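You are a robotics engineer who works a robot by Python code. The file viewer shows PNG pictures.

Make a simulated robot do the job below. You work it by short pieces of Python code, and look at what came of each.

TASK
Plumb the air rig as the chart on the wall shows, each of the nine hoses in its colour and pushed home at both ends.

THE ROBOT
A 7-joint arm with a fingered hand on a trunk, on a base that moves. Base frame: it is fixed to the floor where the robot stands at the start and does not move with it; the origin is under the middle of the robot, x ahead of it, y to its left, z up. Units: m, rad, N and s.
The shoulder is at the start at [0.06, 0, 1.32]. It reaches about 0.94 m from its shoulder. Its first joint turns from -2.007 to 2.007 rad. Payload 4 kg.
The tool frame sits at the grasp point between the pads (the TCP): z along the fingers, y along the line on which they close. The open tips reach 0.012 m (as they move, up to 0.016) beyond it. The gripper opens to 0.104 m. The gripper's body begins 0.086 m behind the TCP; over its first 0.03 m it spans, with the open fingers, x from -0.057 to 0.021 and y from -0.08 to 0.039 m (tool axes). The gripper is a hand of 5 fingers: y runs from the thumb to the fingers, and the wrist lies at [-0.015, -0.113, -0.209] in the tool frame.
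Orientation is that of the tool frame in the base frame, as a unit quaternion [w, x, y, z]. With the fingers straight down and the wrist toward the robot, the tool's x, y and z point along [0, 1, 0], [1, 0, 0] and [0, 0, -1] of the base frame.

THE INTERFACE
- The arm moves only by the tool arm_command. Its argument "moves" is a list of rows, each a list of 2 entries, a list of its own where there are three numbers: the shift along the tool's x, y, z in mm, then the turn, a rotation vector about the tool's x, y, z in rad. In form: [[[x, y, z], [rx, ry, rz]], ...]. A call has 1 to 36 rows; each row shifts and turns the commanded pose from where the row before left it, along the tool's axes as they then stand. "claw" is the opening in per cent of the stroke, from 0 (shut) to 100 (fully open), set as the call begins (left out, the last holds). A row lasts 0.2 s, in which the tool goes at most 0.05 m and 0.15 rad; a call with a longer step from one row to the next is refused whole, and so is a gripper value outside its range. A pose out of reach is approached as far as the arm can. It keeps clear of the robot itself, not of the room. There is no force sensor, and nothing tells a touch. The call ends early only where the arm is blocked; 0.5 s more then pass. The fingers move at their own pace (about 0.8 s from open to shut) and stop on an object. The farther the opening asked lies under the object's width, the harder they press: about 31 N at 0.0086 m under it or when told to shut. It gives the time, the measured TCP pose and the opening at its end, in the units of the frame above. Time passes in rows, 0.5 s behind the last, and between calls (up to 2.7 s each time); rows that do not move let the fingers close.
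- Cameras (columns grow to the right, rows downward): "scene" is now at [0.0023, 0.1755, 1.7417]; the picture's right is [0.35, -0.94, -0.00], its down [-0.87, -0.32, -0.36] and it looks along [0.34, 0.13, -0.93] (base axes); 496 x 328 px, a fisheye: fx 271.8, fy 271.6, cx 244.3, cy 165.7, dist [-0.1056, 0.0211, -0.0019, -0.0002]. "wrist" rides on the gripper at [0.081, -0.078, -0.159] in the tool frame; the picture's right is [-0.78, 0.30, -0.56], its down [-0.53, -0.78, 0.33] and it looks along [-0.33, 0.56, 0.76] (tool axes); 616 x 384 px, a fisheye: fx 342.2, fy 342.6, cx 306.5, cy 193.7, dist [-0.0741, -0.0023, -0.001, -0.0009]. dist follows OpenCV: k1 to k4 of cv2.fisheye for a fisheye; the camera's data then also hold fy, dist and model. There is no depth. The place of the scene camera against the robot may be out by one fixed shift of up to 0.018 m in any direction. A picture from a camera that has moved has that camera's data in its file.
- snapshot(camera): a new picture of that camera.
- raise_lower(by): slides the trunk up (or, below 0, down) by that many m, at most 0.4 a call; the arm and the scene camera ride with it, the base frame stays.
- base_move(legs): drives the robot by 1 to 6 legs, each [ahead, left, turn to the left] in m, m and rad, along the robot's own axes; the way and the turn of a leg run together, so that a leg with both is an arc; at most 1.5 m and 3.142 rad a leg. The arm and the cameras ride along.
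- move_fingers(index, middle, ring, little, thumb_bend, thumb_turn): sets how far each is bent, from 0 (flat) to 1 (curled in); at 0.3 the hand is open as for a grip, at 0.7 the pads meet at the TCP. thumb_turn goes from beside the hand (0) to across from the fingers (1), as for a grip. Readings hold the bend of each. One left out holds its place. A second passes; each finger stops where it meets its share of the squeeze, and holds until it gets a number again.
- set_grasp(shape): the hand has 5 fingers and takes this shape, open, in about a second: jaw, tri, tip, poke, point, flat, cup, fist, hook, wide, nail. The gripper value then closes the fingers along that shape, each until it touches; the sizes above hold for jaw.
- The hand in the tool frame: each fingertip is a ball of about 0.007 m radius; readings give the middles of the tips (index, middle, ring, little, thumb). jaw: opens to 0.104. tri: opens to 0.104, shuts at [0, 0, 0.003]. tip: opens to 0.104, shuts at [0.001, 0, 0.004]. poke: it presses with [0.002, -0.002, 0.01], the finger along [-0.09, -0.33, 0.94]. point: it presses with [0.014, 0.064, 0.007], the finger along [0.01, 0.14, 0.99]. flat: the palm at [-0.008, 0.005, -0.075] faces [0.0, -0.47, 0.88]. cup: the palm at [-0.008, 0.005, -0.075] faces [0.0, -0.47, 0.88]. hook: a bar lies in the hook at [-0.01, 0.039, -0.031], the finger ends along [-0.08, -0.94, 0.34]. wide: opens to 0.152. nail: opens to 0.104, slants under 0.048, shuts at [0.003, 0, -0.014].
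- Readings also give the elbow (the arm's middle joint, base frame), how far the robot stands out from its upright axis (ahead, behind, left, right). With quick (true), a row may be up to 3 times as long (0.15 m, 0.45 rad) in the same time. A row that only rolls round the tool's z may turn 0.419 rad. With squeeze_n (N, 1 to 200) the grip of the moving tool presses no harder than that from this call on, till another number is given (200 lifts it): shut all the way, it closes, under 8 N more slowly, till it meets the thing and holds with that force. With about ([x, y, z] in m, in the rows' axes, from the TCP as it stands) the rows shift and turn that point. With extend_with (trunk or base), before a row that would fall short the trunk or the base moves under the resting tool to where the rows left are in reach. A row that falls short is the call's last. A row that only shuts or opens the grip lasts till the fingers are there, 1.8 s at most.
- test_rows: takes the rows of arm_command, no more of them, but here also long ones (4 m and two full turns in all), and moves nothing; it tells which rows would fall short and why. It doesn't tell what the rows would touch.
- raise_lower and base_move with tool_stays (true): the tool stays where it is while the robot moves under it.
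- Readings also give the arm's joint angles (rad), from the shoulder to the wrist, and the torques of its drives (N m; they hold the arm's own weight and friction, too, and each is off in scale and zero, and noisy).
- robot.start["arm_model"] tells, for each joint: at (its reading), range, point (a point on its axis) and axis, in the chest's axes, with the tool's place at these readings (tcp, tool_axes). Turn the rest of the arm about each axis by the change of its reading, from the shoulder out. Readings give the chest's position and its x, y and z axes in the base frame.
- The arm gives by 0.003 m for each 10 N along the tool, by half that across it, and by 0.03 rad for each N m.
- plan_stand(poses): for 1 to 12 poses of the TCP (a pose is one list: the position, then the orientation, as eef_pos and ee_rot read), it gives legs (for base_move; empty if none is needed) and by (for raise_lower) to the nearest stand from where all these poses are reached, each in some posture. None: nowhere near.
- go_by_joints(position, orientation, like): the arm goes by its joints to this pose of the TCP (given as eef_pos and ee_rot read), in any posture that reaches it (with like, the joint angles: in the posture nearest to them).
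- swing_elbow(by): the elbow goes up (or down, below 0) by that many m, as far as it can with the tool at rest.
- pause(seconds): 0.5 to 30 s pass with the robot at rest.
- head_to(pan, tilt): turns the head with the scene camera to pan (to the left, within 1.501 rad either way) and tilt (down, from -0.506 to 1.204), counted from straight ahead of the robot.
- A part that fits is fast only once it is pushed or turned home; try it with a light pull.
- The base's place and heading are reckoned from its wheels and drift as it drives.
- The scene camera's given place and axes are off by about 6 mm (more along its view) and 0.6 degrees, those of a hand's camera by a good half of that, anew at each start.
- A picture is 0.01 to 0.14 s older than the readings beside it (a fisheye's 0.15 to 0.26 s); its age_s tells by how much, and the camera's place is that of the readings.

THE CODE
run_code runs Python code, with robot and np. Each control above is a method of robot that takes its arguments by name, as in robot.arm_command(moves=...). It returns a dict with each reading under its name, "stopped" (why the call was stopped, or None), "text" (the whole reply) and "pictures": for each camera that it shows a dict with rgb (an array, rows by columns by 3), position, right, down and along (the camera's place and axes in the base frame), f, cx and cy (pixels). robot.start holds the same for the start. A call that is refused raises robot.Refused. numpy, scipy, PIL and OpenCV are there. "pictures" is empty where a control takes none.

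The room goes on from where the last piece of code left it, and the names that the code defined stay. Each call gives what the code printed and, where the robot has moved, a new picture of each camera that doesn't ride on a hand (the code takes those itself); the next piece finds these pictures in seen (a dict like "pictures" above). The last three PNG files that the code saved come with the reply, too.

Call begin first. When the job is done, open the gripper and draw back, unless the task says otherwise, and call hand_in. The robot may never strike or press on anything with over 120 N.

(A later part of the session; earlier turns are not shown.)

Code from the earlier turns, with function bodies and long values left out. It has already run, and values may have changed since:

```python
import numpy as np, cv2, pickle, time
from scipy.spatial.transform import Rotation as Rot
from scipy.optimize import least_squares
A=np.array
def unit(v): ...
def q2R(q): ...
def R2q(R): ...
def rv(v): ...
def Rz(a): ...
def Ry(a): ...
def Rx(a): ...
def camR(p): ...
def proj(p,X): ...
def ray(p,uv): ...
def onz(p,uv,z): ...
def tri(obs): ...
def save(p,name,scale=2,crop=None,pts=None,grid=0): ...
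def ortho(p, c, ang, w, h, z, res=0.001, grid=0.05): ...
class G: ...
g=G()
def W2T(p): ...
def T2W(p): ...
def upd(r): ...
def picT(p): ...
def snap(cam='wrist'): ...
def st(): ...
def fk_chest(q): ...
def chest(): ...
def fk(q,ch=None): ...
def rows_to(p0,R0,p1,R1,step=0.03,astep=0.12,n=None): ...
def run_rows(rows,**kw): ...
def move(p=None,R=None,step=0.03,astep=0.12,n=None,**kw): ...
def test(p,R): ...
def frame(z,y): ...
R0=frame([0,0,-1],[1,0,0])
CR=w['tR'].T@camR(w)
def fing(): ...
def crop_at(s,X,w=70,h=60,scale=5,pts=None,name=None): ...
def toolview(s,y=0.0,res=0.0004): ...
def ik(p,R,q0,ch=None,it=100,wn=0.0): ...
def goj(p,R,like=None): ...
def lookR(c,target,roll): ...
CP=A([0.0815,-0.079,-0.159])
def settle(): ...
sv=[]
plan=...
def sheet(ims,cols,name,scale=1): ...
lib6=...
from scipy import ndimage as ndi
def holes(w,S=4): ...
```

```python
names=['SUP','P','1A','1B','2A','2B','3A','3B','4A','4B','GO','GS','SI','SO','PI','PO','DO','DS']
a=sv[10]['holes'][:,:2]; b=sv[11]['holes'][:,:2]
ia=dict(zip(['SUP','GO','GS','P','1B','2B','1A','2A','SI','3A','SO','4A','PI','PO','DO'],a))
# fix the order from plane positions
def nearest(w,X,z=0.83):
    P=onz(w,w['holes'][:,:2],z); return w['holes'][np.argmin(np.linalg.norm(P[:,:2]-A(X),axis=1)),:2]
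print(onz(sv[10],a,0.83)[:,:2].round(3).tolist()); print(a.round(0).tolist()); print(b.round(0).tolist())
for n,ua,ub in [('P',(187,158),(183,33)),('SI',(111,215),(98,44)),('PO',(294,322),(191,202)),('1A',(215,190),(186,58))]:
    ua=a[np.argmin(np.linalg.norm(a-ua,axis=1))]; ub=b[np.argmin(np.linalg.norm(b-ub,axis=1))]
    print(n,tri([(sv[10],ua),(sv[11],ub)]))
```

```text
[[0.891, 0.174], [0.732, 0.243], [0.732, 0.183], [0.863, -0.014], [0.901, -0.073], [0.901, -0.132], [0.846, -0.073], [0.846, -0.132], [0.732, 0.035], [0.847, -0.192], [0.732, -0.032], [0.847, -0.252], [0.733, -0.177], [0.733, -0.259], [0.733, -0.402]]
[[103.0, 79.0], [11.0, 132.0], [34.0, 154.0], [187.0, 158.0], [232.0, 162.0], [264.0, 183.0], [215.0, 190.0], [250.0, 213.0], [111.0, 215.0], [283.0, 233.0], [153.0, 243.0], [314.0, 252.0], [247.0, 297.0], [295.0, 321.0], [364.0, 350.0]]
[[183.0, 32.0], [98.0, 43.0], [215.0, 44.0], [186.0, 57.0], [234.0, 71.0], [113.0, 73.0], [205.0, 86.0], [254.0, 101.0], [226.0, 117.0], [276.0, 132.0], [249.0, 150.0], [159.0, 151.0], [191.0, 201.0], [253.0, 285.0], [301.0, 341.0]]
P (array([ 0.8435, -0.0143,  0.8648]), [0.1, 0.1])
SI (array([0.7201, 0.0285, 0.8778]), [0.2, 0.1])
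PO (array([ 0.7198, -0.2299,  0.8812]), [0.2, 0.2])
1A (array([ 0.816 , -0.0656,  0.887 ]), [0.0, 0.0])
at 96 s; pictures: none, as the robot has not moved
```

```python
z0={'SUP':0.89,'P':0.865,'GO':0.88,'GS':0.88,'SI':0.878,'SO':0.878,'PI':0.881,'PO':0.881,'DO':0.881,'DS':0.881}
ua={'SUP':(103,79),'GO':(11,132),'GS':(34,154),'P':(187,158),'1B':(232,162),'2B':(264,183),'1A':(215,190),'2A':(250,213),'SI':(111,215),'3A':(283,233),'SO':(153,243),'4A':(314,252),'PI':(247,297),'PO':(295,321),'DO':(364,350)}
PT={n:onz(sv[10],A(u),z0.get(n,0.887)) for n,u in ua.items()}
for n,u in {'3B':(254,101),'4B':(276,132),'DS':(301,341)}.items(): PT[n]=onz(sv[11],A(u),z0.get(n,0.887))
def match(w,thr=12):
    out=[]
    if len(w['holes'])==0: return out
    for i,n in enumerate(names):
        d=np.linalg.norm(w['holes'][:,:2]-proj(w,PT[n]),axis=1)
        if d.min()<thr: out.append((i,w['holes'][d.argmin(),:2]))
    return out
def withpose(w,c,C):
    q=dict(w); q['position']=c; q['right'],q['down'],q['along']=C.T; return q
def BA(vs,mode,sp=0.001,sa=0.002):
    obs=[match(w) for w in vs]; n=len(vs)
    def base(w):
        if mode=='tcp': return w['tp'],w['tR']
        R=camR(w)@CR.T; return w['position']-R@CP,R
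    B=[base(w) for w in vs]
    def res(x):
        P=x[:54].reshape(18,3); cp=CP+x[54:57]; cr=CR@rv(x[57:60]); D=x[60:].reshape(n,6); out=[]
        for w,o,d,(tp,tR) in zip(vs,obs,D,B):
            R=rv(d[3:])@tR; p=tp+d[:3]; q=withpose(w,p+R@cp,R@cr)
            if o: out.append(((proj(q,P[[i for i,u in o]])-A([u for i,u in o]))/0.15).ravel())
            out.append(d[:3]/sp); out.append(d[3:]/sa)
        out.append(x[54:57]/0.004); out.append(x[57:60]/0.007)
        return np.concatenate(out)
    x=np.r_[A([PT[k] for k in names]).ravel(),np.zeros(6+6*n)]
    s=least_squares(res,x,loss='soft_l1',f_scale=2,x_scale=0.001)
    return s
for mode in ['cam','tcp']:
    s=BA(sv,mode); x=s.x; print(mode,s.cost,x[54:60]); D=x[60:].reshape(-1,6); print(D.std(0)*1000)
    for n,P in zip(names,x[:54].reshape(18,3)): print(n,P)
```

```text
cam 14.965630921842536 [ 0.0036 -0.0021 -0.0024  0.0018 -0.0038  0.0055]
[0.602  0.5507 0.5693 0.4911 0.6828 0.7457]
SUP [0.8533 0.1533 0.8916]
P [ 0.8435 -0.0083  0.8649]
1A [ 0.8155 -0.0604  0.887 ]
1B [ 0.8635 -0.0604  0.8869]
2A [ 0.8155 -0.1124  0.8868]
2B [ 0.8635 -0.1124  0.8868]
3A [ 0.8154 -0.1644  0.8868]
3B [ 0.8636 -0.1644  0.8867]
4A [ 0.8154 -0.2165  0.8868]
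4B [ 0.8635 -0.2165  0.8867]
GO [0.7186 0.2212 0.8799]
GS [0.7186 0.1673 0.8798]
SI [0.7186 0.0347 0.8791]
SO [ 0.7186 -0.0254  0.8791]
PI [ 0.7183 -0.1544  0.8794]
PO [ 0.7183 -0.2264  0.8788]
DO [ 0.718  -0.3536  0.8786]
DS [ 0.718  -0.4585  0.8776]
tcp 11.558265380930656 [ 0.0023 -0.0023 -0.0045  0.0012 -0.0037  0.0053]
[0.5639 0.3437 0.3994 0.4805 0.283  0.6552]
SUP [0.8534 0.1516 0.8947]
P [ 0.8434 -0.0099  0.868 ]
1A [ 0.8154 -0.0618  0.89  ]
1B [ 0.8633 -0.0619  0.89  ]
2A [ 0.8153 -0.1138  0.8898]
2B [ 0.8633 -0.1138  0.8898]
3A [ 0.8152 -0.1658  0.8899]
3B [ 0.8633 -0.1658  0.8897]
4A [ 0.8151 -0.2178  0.8899]
4B [ 0.863  -0.2178  0.8898]
GO [0.719  0.2196 0.8829]
GS [0.7189 0.1658 0.8828]
SI [0.7187 0.0333 0.882 ]
SO [ 0.7186 -0.0267  0.882 ]
PI [ 0.7182 -0.1556  0.8823]
PO [ 0.718  -0.2276  0.8819]
DO [ 0.7176 -0.3545  0.882 ]
DS [ 0.7172 -0.4582  0.8828]
at 96 s; pictures: none, as the robot has not moved
```

```python
x=s.x; PT={n:P.copy() for n,P in zip(names,x[:54].reshape(18,3))}
CP0=CP.copy(); CR0=CR.copy(); CP=CP0+x[54:57]; CR=CR0@rv(x[57:60])
lib7=r'''
def withpose(w,c,C):
    q=dict(w); q['position']=c; q['right'],q['down'],q['along']=C.T; return q
def settle(t=0.5): upd(robot.pause(seconds=t))
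def recal(w): return withpose(w,w['tp']+w['tR']@CP,w['tR']@CR)
def shot():
    settle(); w=snap(); w['raw']=(w['position'].copy(),camR(w)); return recal(w)
def sheet(ims,cols,name,scale=1):
    ims=[i['rgb'] if isinstance(i,dict) else i for i in ims]
    h=max(i.shape[0] for i in ims); w_=max(i.shape[1] for i in ims)
    ims=[np.pad(i,((0,h-i.shape[0]),(0,w_-i.shape[1]),(0,0))) for i in ims]
    while len(ims)%cols: ims.append(np.zeros_like(ims[0]))
    save(np.vstack([np.hstack(ims[i:i+cols]) for i in range(0,len(ims),cols)]),name,scale)
def fing():
    r=g.last; print(r['shape'],'open',r['opening'],'bend',r['bend'],(A(r['fingertips'])*1000).round(1)[[0,1,4]].tolist())
def reach(p,R): 
    t=test(p,R); return t.startswith('every'),t[:260]
'''
open('lib.py','a').write(lib7); exec(lib7)
sv=[recal(w) for w in sv]
# how do rows add up: zero rows, then small steps
for k in range(3):
    upd(robot.arm_command(moves=[[[0,0,0],[0,0,0]]])); print(g.p)
for d in [1,1,1,1,1,-1,-1,-1,-1,-1]:
    upd(robot.arm_command(moves=[[[d,0,0],[0,0,0]]])); w=shot(); w['holes']=holes(w); print(d,g.p,w['holes'][:,:2][np.argmin(np.linalg.norm(w['holes'][:,:2]-[191,201],axis=1))])
```

```text
[ 0.7014 -0.2965  1.1028]
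[ 0.7014 -0.2965  1.1029]
[ 0.7014 -0.2965  1.1029]
1 [ 0.7009 -0.2985  1.1031] [191.6046 200.1621]
1 [ 0.6985 -0.2961  1.1028] [193.2806 199.9457]
1 [ 0.6988 -0.2969  1.103 ] [193.3128 200.3633]
1 [ 0.6966 -0.296   1.1026] [193.9397 199.6861]
1 [ 0.6978 -0.2937  1.1032] [194.9849 200.4635]
-1 [ 0.6986 -0.2962  1.1032] [194.0059 199.8111]
-1 [ 0.6969 -0.2975  1.1032] [193.3851 198.601 ]
-1 [ 0.6982 -0.2993  1.1037] [192.4613 198.577 ]
-1 [ 0.6981 -0.2998  1.1042] [192.2606 198.0922]
-1 [ 0.6991 -0.2991  1.1054] [191.2259 198.0826]
at 106 s; pictures: scene
```

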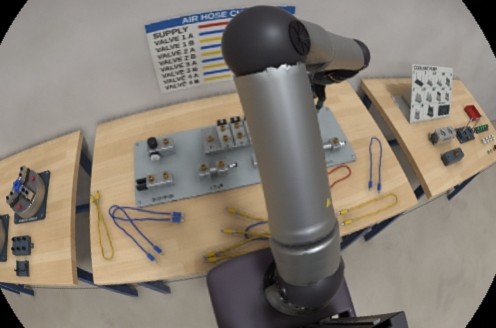

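```python
lib8=r'''
def match(w,thr=12):
    out=[]
    if 'holes' not in w: w['holes']=holes(w)
    if len(w['holes'])==0: return out
    for i,n in enumerate(names):
        d=np.linalg.norm(w['holes'][:,:2]-proj(w,PT[n]),axis=1)
        if d.min()<thr: out.append((i,w['holes'][d.argmin(),:2]))
    return out
def pnp(w,sp=0.003,sa=0.002,thr=12):
    o=match(w,thr); X=A([PT[names[i]] for i,u in o]); U=A([u for i,u in o])
    def cam(d):
        R=rv(d[3:])@w['tR']; p=w['tp']+d[:3]; q=withpose(w,p+R@CP,R@CR); q['tp']=p; q['tR']=R; return q
    s=least_squares(lambda d:np.r_[((proj(cam(d),X)-U)/0.15).ravel(),d[:3]/sp,d[3:]/sa],np.zeros(6),loss='soft_l1',f_scale=2,x_scale=0.001)
    q=cam(s.x); q['fit']=(len(o),s.x,s.cost); return q
'''
open('lib.py','a').write(lib8); exec(lib8)
move([0.8,-0.2,1.0],Rz(0.7)@R0)
w=pnp(shot()); pa=w['tp'].copy(); Ra=w['tR'].copy(); cum=np.zeros(3)
def rep(tag):
    w=pnp(shot()); print(tag,'cmd',cum,'true-cmd',(Ra.T@(w['tp']-pa)*1000-cum).round(2),'read-true',(Ra.T@(g.p-w['tp'])*1000).round(2),'rot',(Rot.from_matrix(Ra.T@w['tR']).as_rotvec()*1000).round(1),w['fit'][0])
for d in [[0,0,0],[0.1,0,0],[0.1,0,0],[0.3,0,0],[0.5,0,0],[0.5,0,0],[1,0,0],[1,0,0],[0,1,0],[0,1,0],[0,0,1],[0,0,1],[0,0,0],[-3,0,0],[0,-3,0],[0,0,-3],[5,0,0],[-5,0,0],[10,0,0],[-10,0,0]]:
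    upd(robot.arm_command(moves=[[d,[0,0,0]]])); cum+=d; rep(d)
```

```text
[0, 0, 0] cmd [0. 0. 0.] true-cmd [-0.08 -0.17 -0.21] read-true [ 0.04  0.46 -0.2 ] rot [ 0.1 -0.1  0.5] 12
[0.1, 0, 0] cmd [0.1 0.  0. ] true-cmd [-0.17 -0.18 -0.2 ] read-true [ 0.04  0.46 -0.1 ] rot [ 0.3 -0.1  0.5] 12
[0.1, 0, 0] cmd [0.2 0.  0. ] true-cmd [-0.27 -0.19 -0.18] read-true [ 0.04  0.48 -0.12] rot [ 0.2 -0.   0.5] 12
[0.3, 0, 0] cmd [0.5 0.  0. ] true-cmd [-0.25  0.27  0.6 ] read-true [ 0.17  0.49 -0.2 ] rot [-0.4 -0.1  0.3] 12
[0.5, 0, 0] cmd [1. 0. 0.] true-cmd [-0.31  0.66 -0.69] read-true [-0.04  0.14  1.1 ] rot [-0.4 -0.   0.4] 12
[0.5, 0, 0] cmd [1.5 0.  0. ] true-cmd [-0.82  0.68 -0.62] read-true [-0.03  0.12  1.12] rot [-0.2  0.1  0.3] 12
[1, 0, 0] cmd [2.5 0.  0. ] true-cmd [-0.63  0.58  0.03] read-true [-1.84 -0.11  0.26] rot [-0.4  0.3  0.2] 12
[1, 0, 0] cmd [3.5 0.  0. ] true-cmd [0.47 0.34 0.61] read-true [-0.76  0.6  -0.11] rot [-0.1 -0.1  0.5] 12
[0, 1, 0] cmd [3.5 1.  0. ] true-cmd [0.23 0.59 0.17] read-true [-0.2   0.41 -0.46] rot [-0.3  0.4  0.2] 12
[0, 1, 0] cmd [3.5 2.  0. ] true-cmd [0.92 0.37 0.61] read-true [ 0.15  0.56 -0.79] rot [-0.1  0.1  0.5] 12
[0, 0, 1] cmd [3.5 2.  1. ] true-cmd [0.13 0.84 0.81] read-true [-0.05 -0.04  0.9 ] rot [-0.2  0.2  0.5] 12
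[0, 0, 1] cmd [3.5 2.  2. ] true-cmd [0.5  1.35 0.45] read-true [-0.97  0.04  0.57] rot [-0.5  0.2  0.2] 12
[0, 0, 0] cmd [3.5 2.  2. ] true-cmd [0.51 1.3  0.48] read-true [-1.01 -0.    0.44] rot [-0.4  0.2  0.3] 12
[-3, 0, 0] cmd [0.5 2.  2. ] true-cmd [1.15 1.14 1.26] read-true [-0.15  1.05 -1.64] rot [-0.3  0.5  0.5] 12
[0, -3, 0] cmd [ 0.5 -1.   2. ] true-cmd [-0.03  0.83  0.78] read-true [-0.5   0.12  0.81] rot [-0.1  0.2  0.2] 12
[0, 0, -3] cmd [ 0.5 -1.  -1. ] true-cmd [0.16 0.8  1.23] read-true [-0.4  -0.24 -0.24] rot [-0.2 -0.1  0.2] 12
[5, 0, 0] cmd [ 5.5 -1.  -1. ] true-cmd [-0.07  0.72  0.14] read-true [-0.21 -0.03 -0.04] rot [-0.5  0.5  0.2] 12
[-5, 0, 0] cmd [ 0.5 -1.  -1. ] true-cmd [1.26 0.49 0.79] read-true [-0.43  1.83 -0.18] rot [0.  0.1 0.5] 12
[10, 0, 0] cmd [10.5 -1.  -1. ] true-cmd [1.54 1.13 1.58] read-true [-0.11 -0.44 -0.57] rot [0.4 0.5 0.2] 12
[-10, 0, 0] cmd [ 0.5 -1.  -1. ] true-cmd [1.78 1.07 1.12] read-true [-0.91 -0.33 -0.12] rot [-0.2  0.2  0.4] 12
at 128 s; pictures: scene
```

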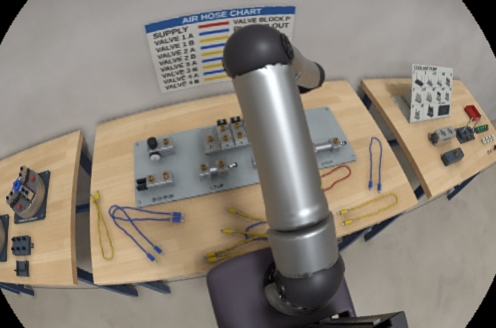

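```python
lib9=r'''
def sync(): g.cp=g.p.copy(); g.cR=g.R.copy()
def path(ps,step=0.03,astep=0.12,free=True,n=None,**kw):
    rows=[]; p0,R0_=g.cp,g.cR
    for p,R in ps:
        p=p0 if p is None else A(p,float); R=R0_ if R is None else R
        rows+=rows_to(p0,R0_,p,R,step,astep,n); p0,R0_=p,R
    r=run_rows(rows,**kw); g.cp,g.cR=p0,R0_
    e=g.p-g.cp; w_=Rot.from_matrix(g.cR.T@g.R).as_rotvec()
    if r.get('stopped'): sync()
    elif free:
        if np.linalg.norm(e)>0.004 or np.linalg.norm(w_)>0.02: print('move err',e*1000,w_)
        g.cp=g.cp+e*(0.4 if np.linalg.norm(e)<0.004 else 0.9); g.cR=g.cR@rv(0.7*w_)
    return r
def move(p=None,R=None,**kw): return path([(p,R)],**kw)
def rel(d,**kw): return move(g.cp+A(d,float),None,**kw)
def claw(c,n=2,**kw): return upd(robot.arm_command(moves=[[[0,0,0],[0,0,0]]]*n,claw=c,**kw))
def goj(p,R,like=None):
    kw={} if like is None else dict(like=[float(x) for x in like])
    r=upd(robot.go_by_joints(position=[float(x) for x in T2W(p)],orientation=R2q(Rz(g.ang)@R),**kw)); sync(); return r
def testpath(ps):
    rows=[]; p0,R0_=g.cp,g.cR
    for p,R in ps:
        p=p0 if p is None else A(p,float); R=R0_ if R is None else R
        rows+=rows_to(p0,R0_,p,R,n=1); p0,R0_=p,R
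    t=robot.test_rows(moves=rows)['text']; return t.startswith('every'),t.split('\n')[0]
'''
open('lib.py','a').write(lib9); exec(lib9); sync()
hs=[]
for x,y,z,yaw in [(0.6,-0.55,0.97,0.3),(0.58,-0.35,0.95,0.3),(0.58,-0.28,0.93,1.2),(0.55,-0.1,0.97,0.5),(0.55,0.05,0.97,0.7),(0.58,0.25,0.97,0.8),(0.7,0.42,0.97,0.8)]:
    R=Rz(yaw)@R0; ok,t=testpath([([x,y,z],R)])
    if not ok: print(x,y,t); continue
    move([x,y,z],R,step=0.04); hs.append(shot())
sheet(hs,3,'a.png'); st()
```

```text
move err [ 1.8255 -0.5954  4.1   ] [ 0.002  -0.0003  0.0002]
t 146.5 p [0.7022 0.4191 0.967 ] x [-0.716  0.698 -0.   ] y [ 0.698  0.716 -0.002] z [-0.001 -0.002 -1.   ] open 0.0164 
 q [-0.735  0.983  0.197  1.269 -0.588  0.29   0.506] tq [-0.03, -22.49, 1.01, -6.9, -0.09, -0.8, 0.05] elbow [0.4751 0.095  1.3922]
at 146 s; pictures: scene, a.png
```

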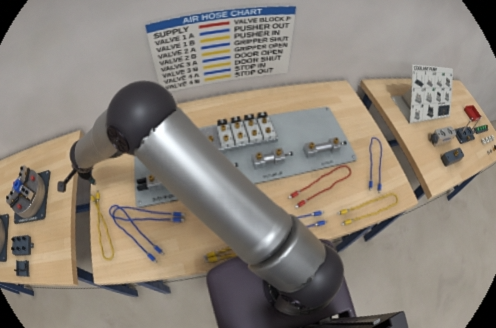

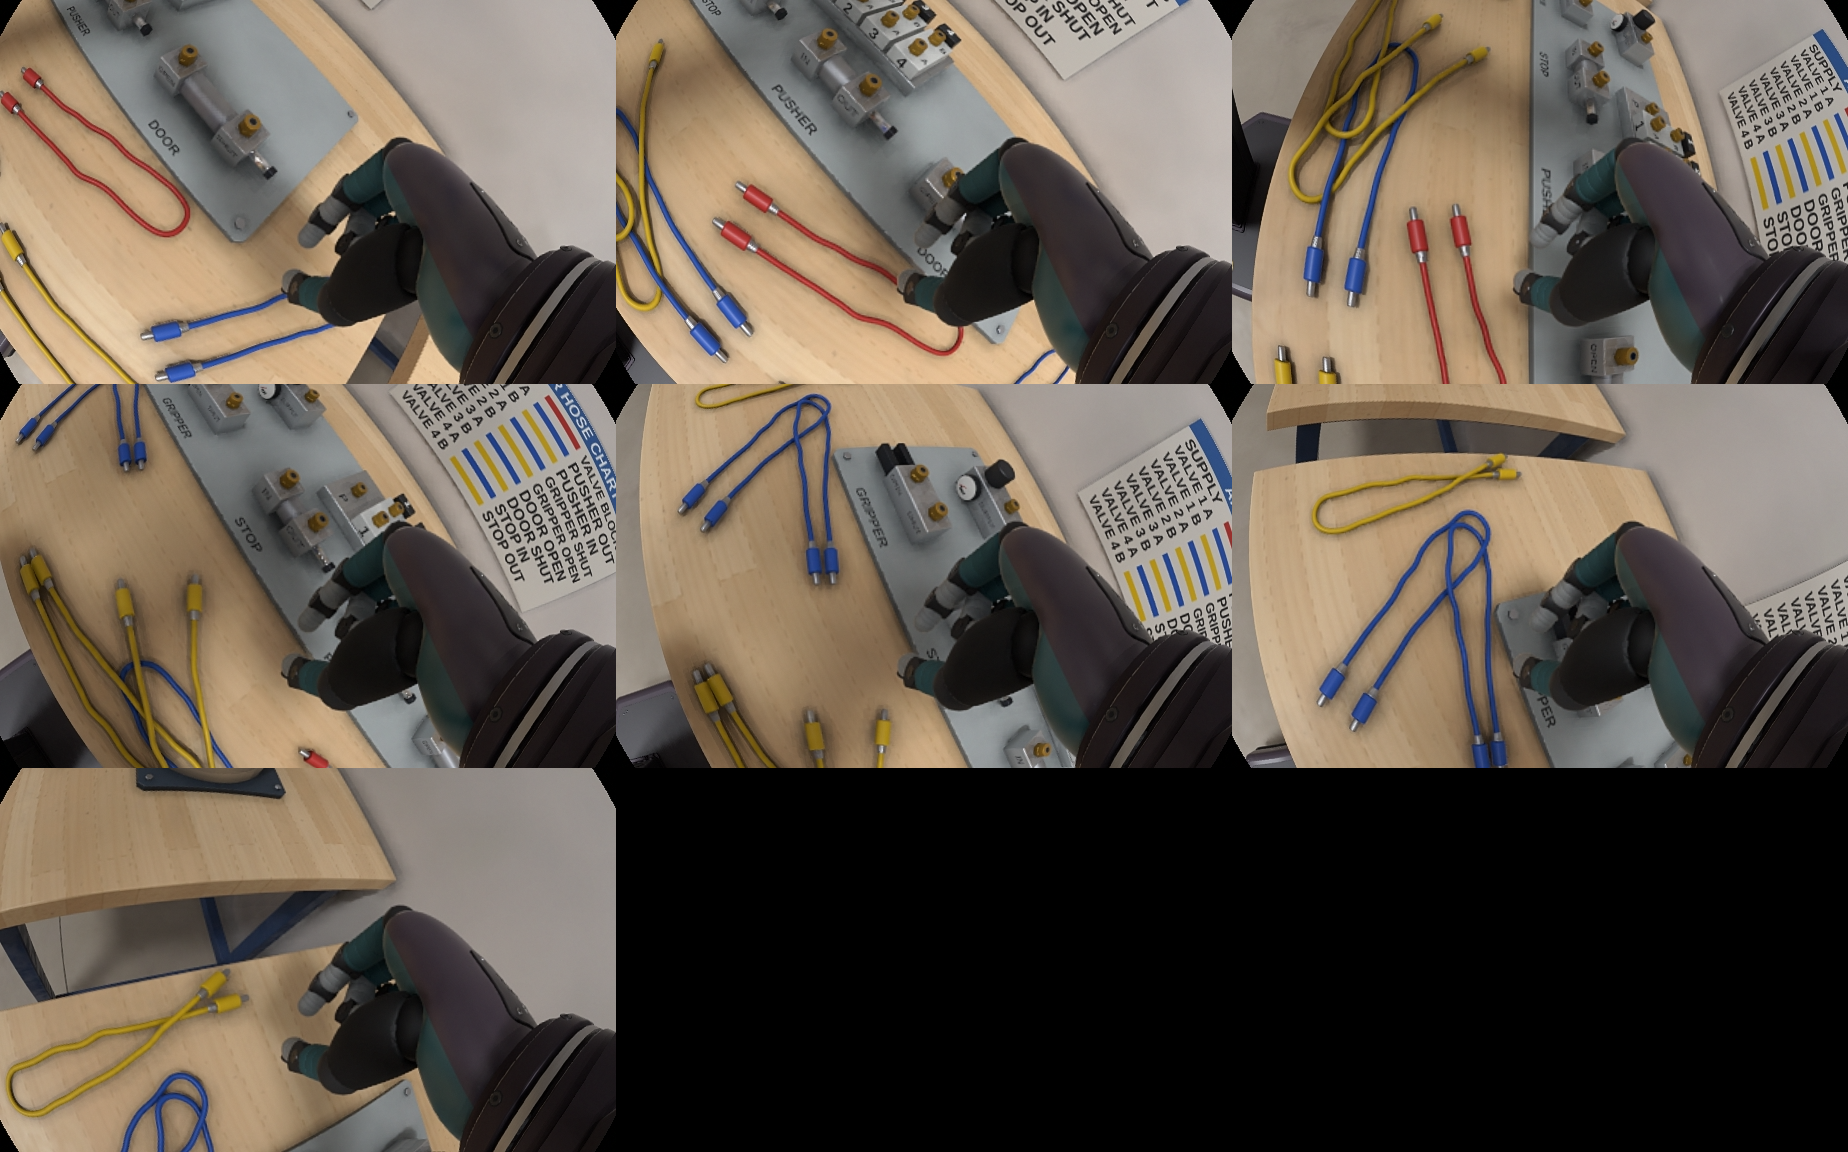

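```python
save(hs[1],'a.png',9,(80,165,200,265),grid=10)
save(hs[2],'b.png',9,(150,190,270,290),grid=10)
```

```text
at 146 s; pictures: a.png, b.png
```

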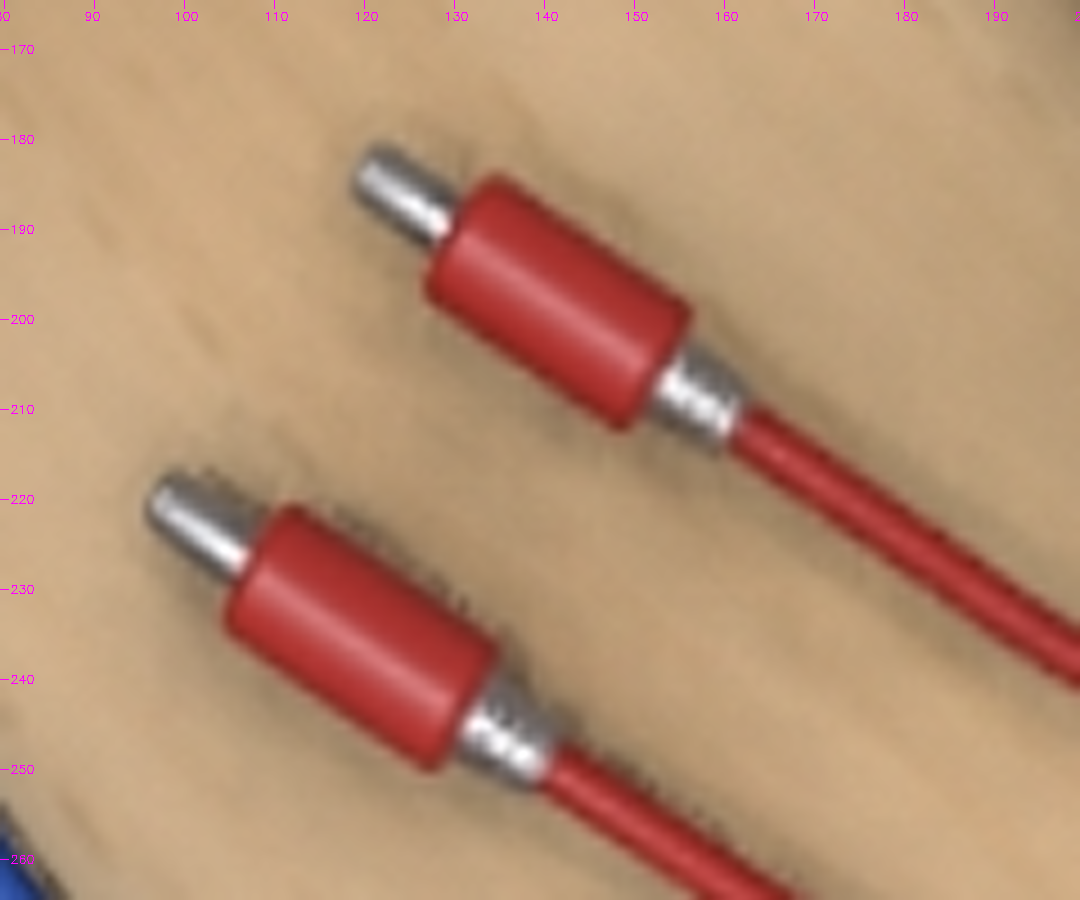

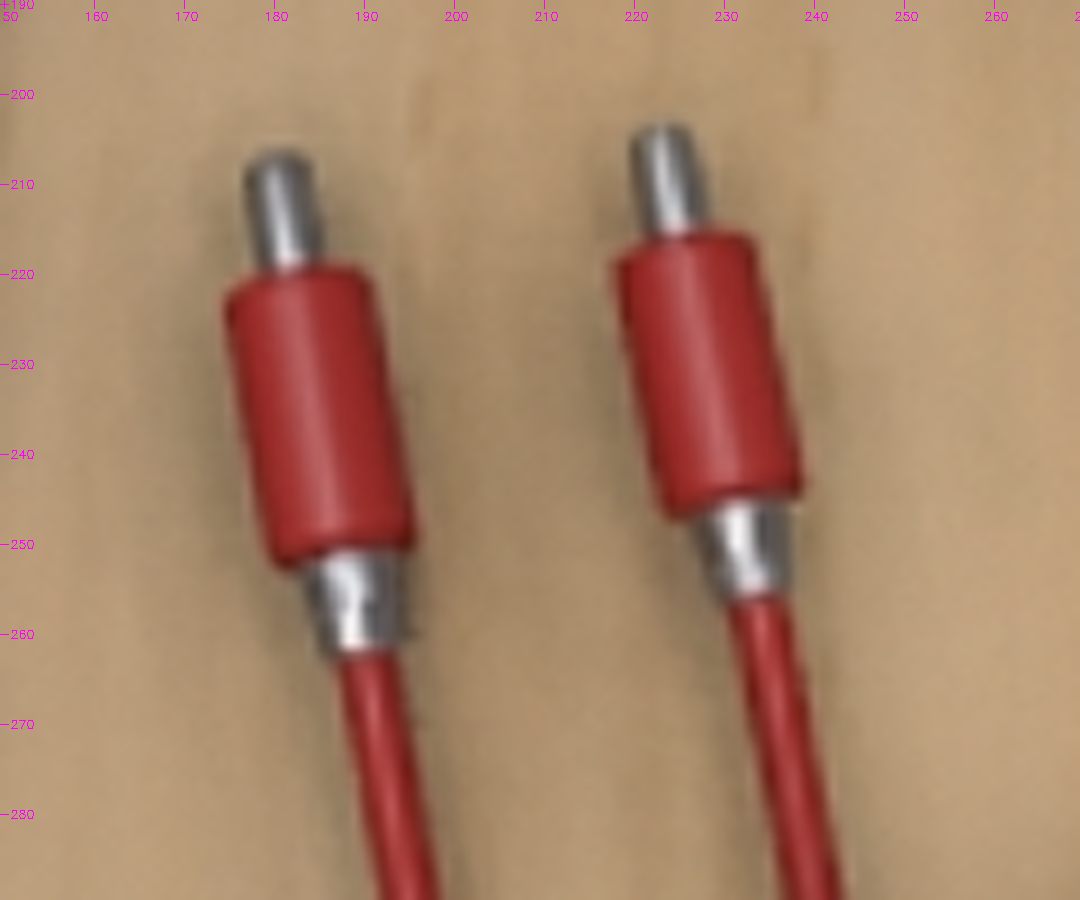

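```python
def px(u,c,s=9): return (A(u)+.5)/s-.5+A(c[:2])
c1=(80,165); c2=(150,190)
for nm,pts in {'far':[((365,165),(659,126)),((460,230),(683,243)),((657,372),(735,505)),((735,425),(755,598))],'near':[((160,492),(277,153)),((258,565),(297,277)),((465,712),(343,558)),((547,767),(365,655))]}.items():
    Q=[]
    for a,b in pts:
        X,e=tri([(hs[1],px(a,c1)),(hs[2],px(b,c2))]); Q.append(X); print(nm,X,e)
    print(np.linalg.norm(np.diff(Q,axis=0),axis=1))
w=hs[2]; X=Q[1]; d=np.linalg.norm(X-w['position'])
for a,b in [((245,400),(392,385)),((250,215),(320,208)),((365,800),(422,795))]:
    print(d*np.arccos(ray(w,px(a,c2))@ray(w,px(b,c2))))
for w in [sv[3],sv[5]]:
    for i,u in match(w):
        h=w['holes'][np.argmin(np.linalg.norm(w['holes'][:,:2]-u,axis=1))]; print(names[i],round(h[2]*np.linalg.norm(PT[names[i]]-w['position'])/342*1000,1),end='; ')
save(sv[5],'a.png',8,(110,200,290,330),grid=10)
```

```text
far [ 0.5652 -0.2158  0.8212] [0.8, 0.9]
far [ 0.5686 -0.2278  0.8222] [0.9, 1.0]
far [ 0.5781 -0.2513  0.8152] [0.5, 0.5]
far [ 0.5798 -0.2611  0.818 ] [0.6, 0.6]
[0.0125 0.0263 0.0104]
near [ 0.5259 -0.228   0.8233] [0.9, 0.9]
near [ 0.5288 -0.2405  0.8261] [0.9, 0.9]
near [ 0.5381 -0.2635  0.8155] [0.5, 0.6]
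near [ 0.5398 -0.2734  0.8202] [0.5, 0.5]
[0.0131 0.027  0.0111]
0.014197099249407426
0.00676742187046038
0.005467942129667524
P 7.1; 1A 7.3; 1B 7.3; 2A 7.6; 2B 7.5; 3A 8.0; 3B 7.5; 4A 7.7; 4B 7.9; SI 6.8; SO 7.0; PI 7.7; PO 8.0; P 8.2; 1A 8.5; 1B 8.1; 2A 8.1; 2B 7.7;
at 146 s; pictures: a.png
```

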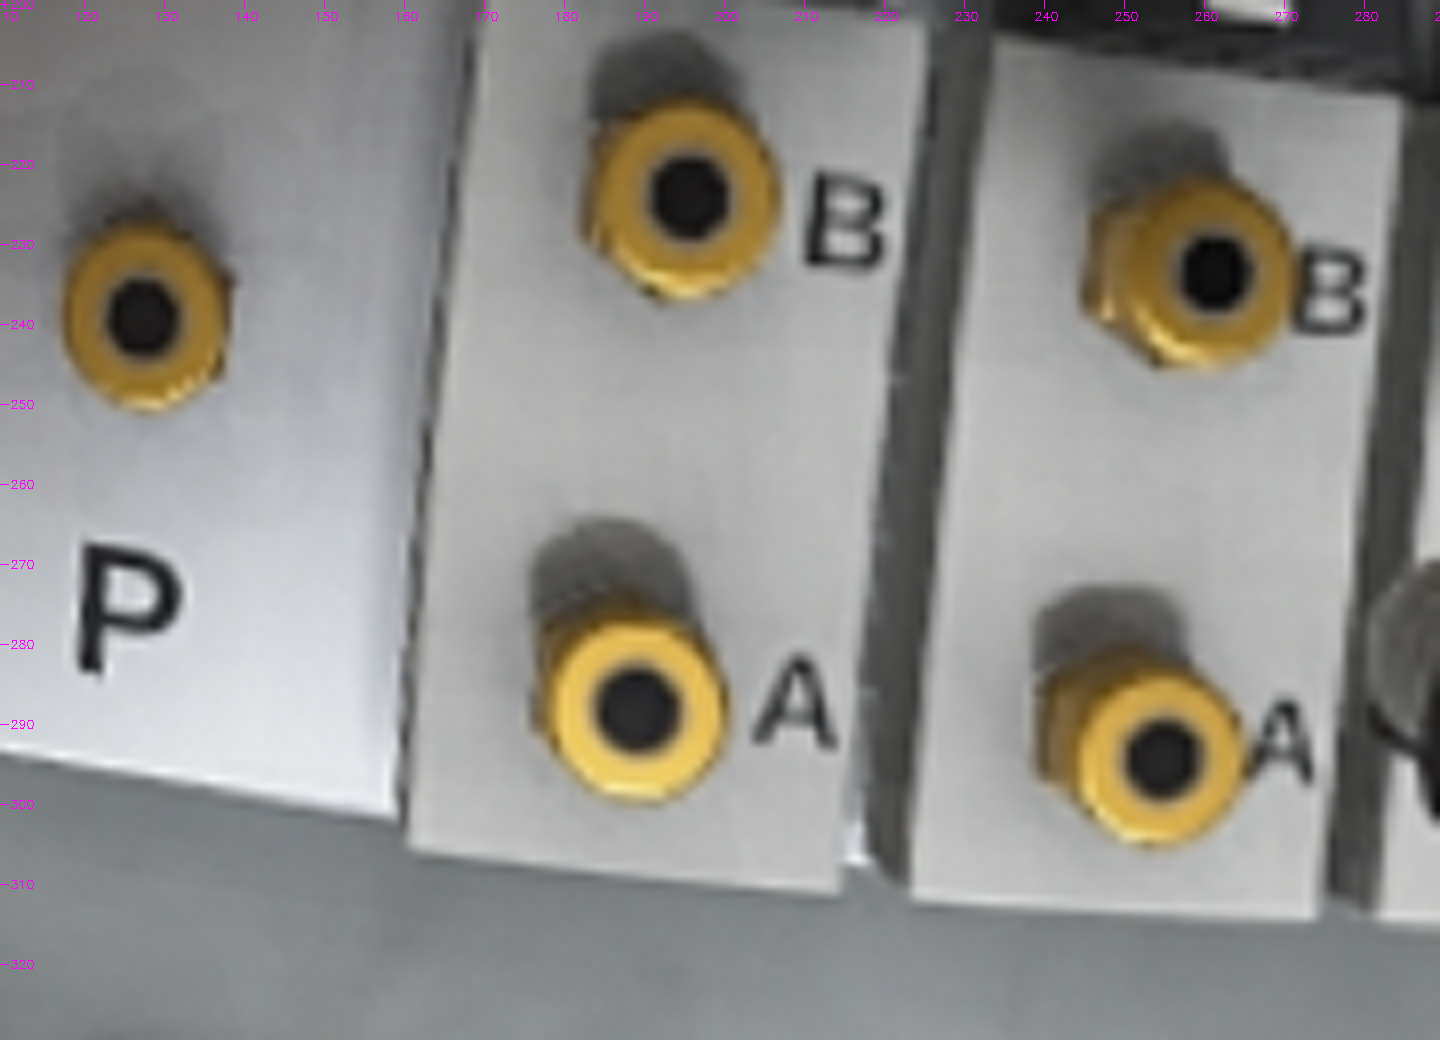

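```python
lib10=r'''
PL=dict(rs=0.0072,h=0.013,rt=0.0035,lt=0.012,rf=0.0047,lf=0.010)
def basis(a):
    u=unit(np.cross(a,[0.3,0.5,0.81] if abs(a@A([0.3,0.5,0.81]))<0.9 else [1,0,0])); return u,np.cross(a,u)
def cyl_outline(cam,c,a,s0,s1,r,ends=(True,True),ns=12,ne=9,m0=0.08,m1=0.08):
    # returns 3D points on the outline and a 3D inner point for each
    d=cam-c; dp=d-a*(d@a); D=np.linalg.norm(dp); u=dp/D; v=np.cross(a,u); al=np.arccos(min(r/D,1)); P=[];T=[]
    for sg in (1,-1):
        o=r*(np.cos(al)*u+sg*np.sin(al)*v)
        for s in np.linspace(s0+m0*(s1-s0),s1-m1*(s1-s0),ns): P.append(c+a*s+o); T.append(a)
    for s,e,sg in ((s0,ends[0],-1),(s1,ends[1],1)):
        if not e: continue
        vis=(d@a-s)*sg>0
        for t in np.linspace(-1.05,1.05,ne):
            t2=t+(np.pi if vis else 0)
            P.append(c+a*s+r*(np.cos(t2)*u+np.sin(t2)*v)); T.append(-np.sin(t2)*u+np.cos(t2)*v)
    return A(P),A(T)
def plug_pts(w,c,a,pl=None,stem=True):
    pl=pl or PL
    P,T=cyl_outline(w['position'],c,a,-pl['h'],pl['h'],pl['rs']); k=[0]*24+[1]*9+[2]*9
    if stem:
        P2,T2=cyl_outline(w['position'],c,a,pl['h'],pl['h']+pl['lt'],pl['rt'],(False,True),6,3,0.3,0.15)
        P2[-3:]=c+a*(pl['h']+pl['lt'])+(P2[-3:]-c-a*(pl['h']+pl['lt']))*0.6
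        P=np.vstack([P,P2]); T=np.vstack([T,T2]); k+=[3]*12+[4]*3
    return P,T,A(k)
def colscore(im,col):
    im=im.astype(np.float32); r,g_,b=im[...,0],im[...,1],im[...,2]; s=r+g_+b+30
    if col=='r': return np.clip(((r-g_)/s-0.10)/0.12,0,1)
    if col=='b': return np.clip(((b-r)/s-0.03)/0.2,0,1)*np.clip(((b-g_)/s-0.03)/0.08,0,1)
    return np.clip(((g_-b)/s-0.15)/0.1,0,1)*np.clip((0.2-(r-g_)/s)/0.05,0,1)
def samp(im,uv):
    return cv2.remap(im,uv[...,0].astype(np.float32),uv[...,1].astype(np.float32),cv2.INTER_LINEAR,borderMode=cv2.BORDER_REPLICATE)
def finger_occ(w,P,pad=0.0012):
    # is P hidden by the index or the thumb (capsules from the tips backward)
    occ=np.zeros(len(P),bool); cam=w['position']
    for tip,back in ((w['tips'][0],A([0.003,0.012,-0.035])),(w['tips'][4],A([0.0,-0.017,-0.03]))):
        for f in np.linspace(0,1,6):
            C=w['tp']+w['tR']@(tip+back*f); d=P-cam; L=np.linalg.norm(d,axis=1); d=d/L[:,None]; t=d@(C-cam)
            occ|=(np.linalg.norm(cam+d*t[:,None]-C,axis=1)<0.0075+pad+0.002*f)&(t<L+0.002)
    return occ
def edges(w,c,a,col,rng,stem,pl=None):
    if 'f32' not in w: w['f32']=w['rgb'].astype(np.float32)
    if 'cs'+col not in w: w['cs'+col]=colscore(w['rgb'],col)
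    P,T,k=plug_pts(w,c,a,pl,stem); uv=proj(w,P); t=proj(w,P+T*1e-4)-uv; t/=np.linalg.norm(t,axis=1)[:,None]+1e-12
    n=np.stack([t[:,1],-t[:,0]],1); cen=np.where((k>=3)[:,None],proj(w,c+a*0.018),proj(w,c)); n*=np.sign(((uv-cen)*n).sum(1))[:,None]
    s=np.arange(-rng-2,rng+2.01,0.25); S=uv[:,None]+n[:,None]*s[None,:,None]
    cs=samp(w['cs'+col],S); im=samp(w['f32'],S); off=np.zeros(len(P)); wt=np.zeros(len(P))
    for i in range(len(P)):
        if not(2<uv[i,0]<w['rgb'].shape[1]-3 and 2<uv[i,1]<w['rgb'].shape[0]-3): continue
        if k[i]<3:
            gr=cs[i,:-12]-cs[i,12:]; sc=gr*np.exp(-0.5*(s[6:-6]/(rng+0.5))**2); j=sc.argmax()
            if gr[j]<0.45: continue
            lo=max(j-2,0); hi=min(j+14,len(s)-1); ci=im[i,lo]; co=im[i,hi]; dd=ci-co
            if rng>2.6: off[i]=s[6+j]; wt[i]=1; continue
            dd=dd-dd.mean()*0.85; f=((im[i,lo:hi+1]-co)@dd)/((ci-co)@dd+1e-6); f=np.clip(f,0,1)
            off[i]=s[lo]+0.25*(f.sum()-0.5); wt[i]=1
        else:
            gr=np.linalg.norm(im[i,:-6]-im[i,6:],axis=1); sc=gr*np.exp(-0.5*(s[3:-3]/1.0)**2); j=sc.argmax()
            if gr[j]<25: continue
            lo=max(j-4,0); hi=min(j+5,len(gr)); ww=np.clip(gr[lo:hi]-0.6*gr[j],0,None)
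            off[i]=(s[3:-3][lo:hi]@ww)/ww.sum(); wt[i]=0.5
    if w.get('cam')=='wrist': wt[finger_occ(w,P)]=0
    # the stem and the ferrule break the end edges in the middle
    vb=(w['position']-c)@a
    for kk,front in ((1,vb<0.03),(2,vb>-0.03)):
        idx=np.nonzero(k==kk)[0]
        if front: wt[idx[2:7]]=0
    return uv+n*off[:,None],n,wt,k
def fitplug(ws,c,a,col,prior=None,stem=True,rngs=(6,4,3,2,1.5,1.5),freedim=False):
    c=A(c,float); a=unit(a); pl=dict(PL)
    for rng in rngs:
        stm=stem and rng<=2
        E=[edges(w,c,a,col,rng,stm,pl) for w in ws]; u,v=basis(a)
        def un(x):
            p2=dict(pl)
            if freedim:
                for i,kk in enumerate(['rs','h','rt','lt']): p2[kk]=pl[kk]+x[5+i]
            return c+x[:3],unit(a+u*x[3]*50+v*x[4]*50),p2
        def res(x):
            cc,aa,p2=un(x); out=[]
            for w,(e,n,wt,k) in zip(ws,E):
                out.append(((proj(w,plug_pts(w,cc,aa,p2,stm)[0])-e)*n).sum(1)*wt/max(0.25,rng*0.15))
            out.append(x/0.01)
            return np.concatenate(out)
        def full(x):
            r=res(x); r=np.sign(r)*np.sqrt(2*np.log1p(r*r/2))
            if prior is not None: cc,aa,_=un(x); r=np.r_[r,prior(cc,aa)]
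            return r
        s=least_squares(full,np.zeros(9 if freedim else 5),x_scale=0.001,max_nfev=30); c,a,pl=un(s.x)
    r=res(s.x); wt=np.concatenate([e[2] for e in E]); rr=r[:len(wt)][wt>0]
    try: sd=np.sqrt(np.diag(np.linalg.inv(s.jac.T@s.jac)))
    except Exception: sd=np.ones(5)
    return dict(c=c,a=a,n=int((np.abs(rr)<2.5).sum()),nall=len(rr),rms=float(np.sqrt(np.mean(np.minimum(rr**2,9)))*0.25) if len(rr) else 9,pl=pl,E=E,sd=sd)
def drawplug(w,c,a,half=45,scale=6,extra=None,E=None,cen=None):
    u,v=proj(w,c if cen is None else cen); x0=int(np.clip(u-half,0,w['rgb'].shape[1]-2*half)); y0=int(np.clip(v-half,0,w['rgb'].shape[0]-2*half))
    im=save(w,None,scale,(x0,y0,x0+2*half,y0+2*half))
    def dot(q,colr,r=1):
        q=((q-[x0,y0]+.5)*scale-.5)
        if np.abs(q).max()<1e4: cv2.circle(im,(int(round(q[0])),int(round(q[1]))),r,colr,-1)
    for q in proj(w,plug_pts(w,c,a)[0]): dot(q,(0,255,0))
    if E is not None:
        for q in E[0][E[2]>0]: dot(q,(255,0,255))
    if extra is not None:
        for q in proj(w,np.atleast_2d(extra)): dot(q,(0,255,255))
    return im
'''
open('lib.py','a').write(lib10); exec(lib10)
for c,a in [([0.5335,-0.252,0.82],[-0.3,1,0]),([0.573,-0.2395,0.82],[-0.3,1,0])]:
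    f=fitplug(hs[:3],c,a,'r',freedim=True); print({k:v for k,v in f.items() if k!='E'})
sheet([drawplug(w,f['c'],f['a'],30,9,E=E) for w,E in zip(hs[:3],f['E'])],3,'a.png')
```

```text
{'c': array([ 0.5338, -0.2513,  0.8203]), 'a': array([-0.3208,  0.9383,  0.1291]), 'n': 91, 'nall': 129, 'rms': 0.4551785096980372, 'pl': {'rs': np.float64(0.007382453935264181), 'h': np.float64(0.013087265344882883), 'rt': np.float64(0.0023264505216725735), 'lt': np.float64(0.012141308288787048), 'rf': 0.0047, 'lf': 0.01}, 'sd': array([0.0001, 0.0001, 0.0006, 0.0003, 0.0003, 0.    , 0.0001, 0.0001, 0.0002])}
{'c': array([ 0.571 , -0.241 ,  0.8252]), 'a': array([-0.274 ,  0.9615, -0.0226]), 'n': 115, 'nall': 154, 'rms': 0.44537541861731667, 'pl': {'rs': np.float64(0.0071991101031584305), 'h': np.float64(0.012560232131113375), 'rt': np.float64(0.0024498809221928574), 'lt': np.float64(0.011970388511465925), 'rf': 0.0047, 'lf': 0.01}, 'sd': array([0.0001, 0.0001, 0.0003, 0.0004, 0.0003, 0.0001, 0.0001, 0.0001, 0.0003])}
at 146 s; pictures: a.png
```

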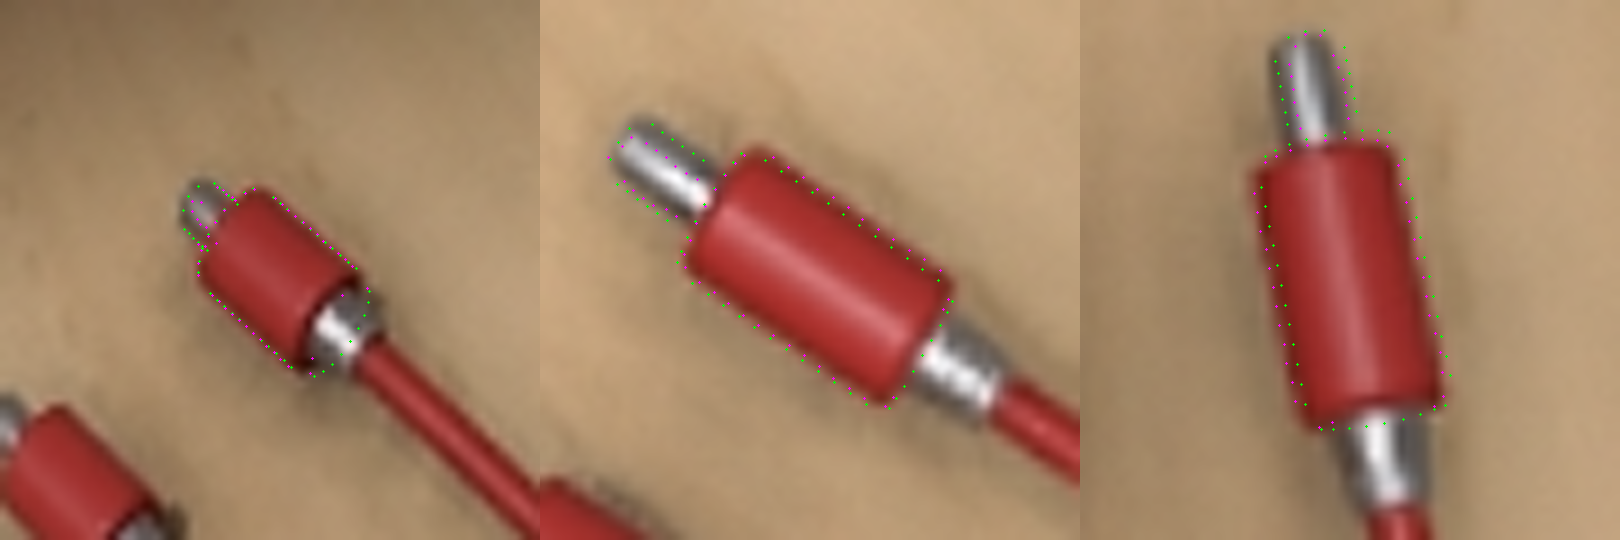

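```python
def Rins(psi,phi=np.radians(55)):
    h=A([np.cos(psi),np.sin(psi),0]); a=A([0,0,-1.]); return frame(a*np.cos(phi)+h*np.sin(phi),np.cross(h,a))
def Rpick(a,beta=np.radians(35)):
    a=unit(a); y=unit(np.cross([0,0,-1.],a)); d=np.cross(a,y); return frame(a*np.sin(beta)+d*np.cos(beta),y)
move([0.7,0.2,1.08],Rz(0.5)@R0,step=0.04)
sv2=[]
for P,R in [([0.72,0.0,1.02],Ry(0.5)@Rz(0.3)@R0),([0.75,-0.1,1.05],Rx(-0.7)@Rz(0.3)@R0),([0.8,-0.1,1.03],Ry(0.3)@Rx(-0.6)@R0),([0.75,-0.1,1.02],Rx(0.5)@Rz(0.3)@R0),([0.8,-0.2,1.02],Ry(0.4)@Rx(0.5)@Rz(0.3)@R0),([0.85,-0.15,1.03],Ry(-0.3)@Rz(0.3)@R0),([0.78,-0.25,1.0],Rx(-0.9)@Rz(0.8)@R0),([0.8,-0.3,1.0],Ry(0.4)@Rz(0.5)@R0)]:
    ok,t=testpath([(P,R)])
    if not ok: print(P,t); continue
    move(P,R,step=0.04); w=shot(); w['holes']=holes(w); sv2.append(w); print(len(match(w)))
sheet(sv2,3,'a.png')
allv=sv+[w for w in sv2 if len(match(w))>1]
s=BA(allv,'tcp',0.0007,0.001); x=s.x; print(s.cost,x[54:60],CP+x[54:57]); print(x[60:].reshape(-1,6).std(0)*1000)
print(np.sqrt(np.diag(np.linalg.inv(s.jac.T@s.jac)))[54:60])
for n,P in zip(names,x[:54].reshape(18,3)): print(n,P)
```

```text
8
7
8
5
9
9
9
13
32.358250486798596 [ 0.0002 -0.0004 -0.0003  0.0013  0.0006  0.0005] [ 0.084  -0.0817 -0.1638]
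[0.5443 0.4409 0.4466 0.319  0.173  0.7141]
[0.0004 0.0004 0.0005 0.0009 0.0008 0.0009]
SUP [0.8535 0.1519 0.8949]
P [ 0.8433 -0.0096  0.8685]
1A [ 0.8153 -0.0616  0.8903]
1B [ 0.8633 -0.0616  0.8904]
2A [ 0.8152 -0.1136  0.8903]
2B [ 0.8632 -0.1136  0.8903]
3A [ 0.8151 -0.1655  0.8903]
3B [ 0.8632 -0.1656  0.8901]
4A [ 0.815  -0.2175  0.8902]
4B [ 0.8631 -0.2176  0.8901]
GO [0.7189 0.2199 0.8831]
GS [0.7188 0.1661 0.883 ]
SI [0.7186 0.0335 0.8825]
SO [ 0.7185 -0.0265  0.8823]
PI [ 0.7182 -0.1554  0.8824]
PO [ 0.718  -0.2274  0.8823]
DO [ 0.7177 -0.3544  0.8823]
DS [ 0.7174 -0.4583  0.8825]
at 171 s; pictures: scene, a.png
```

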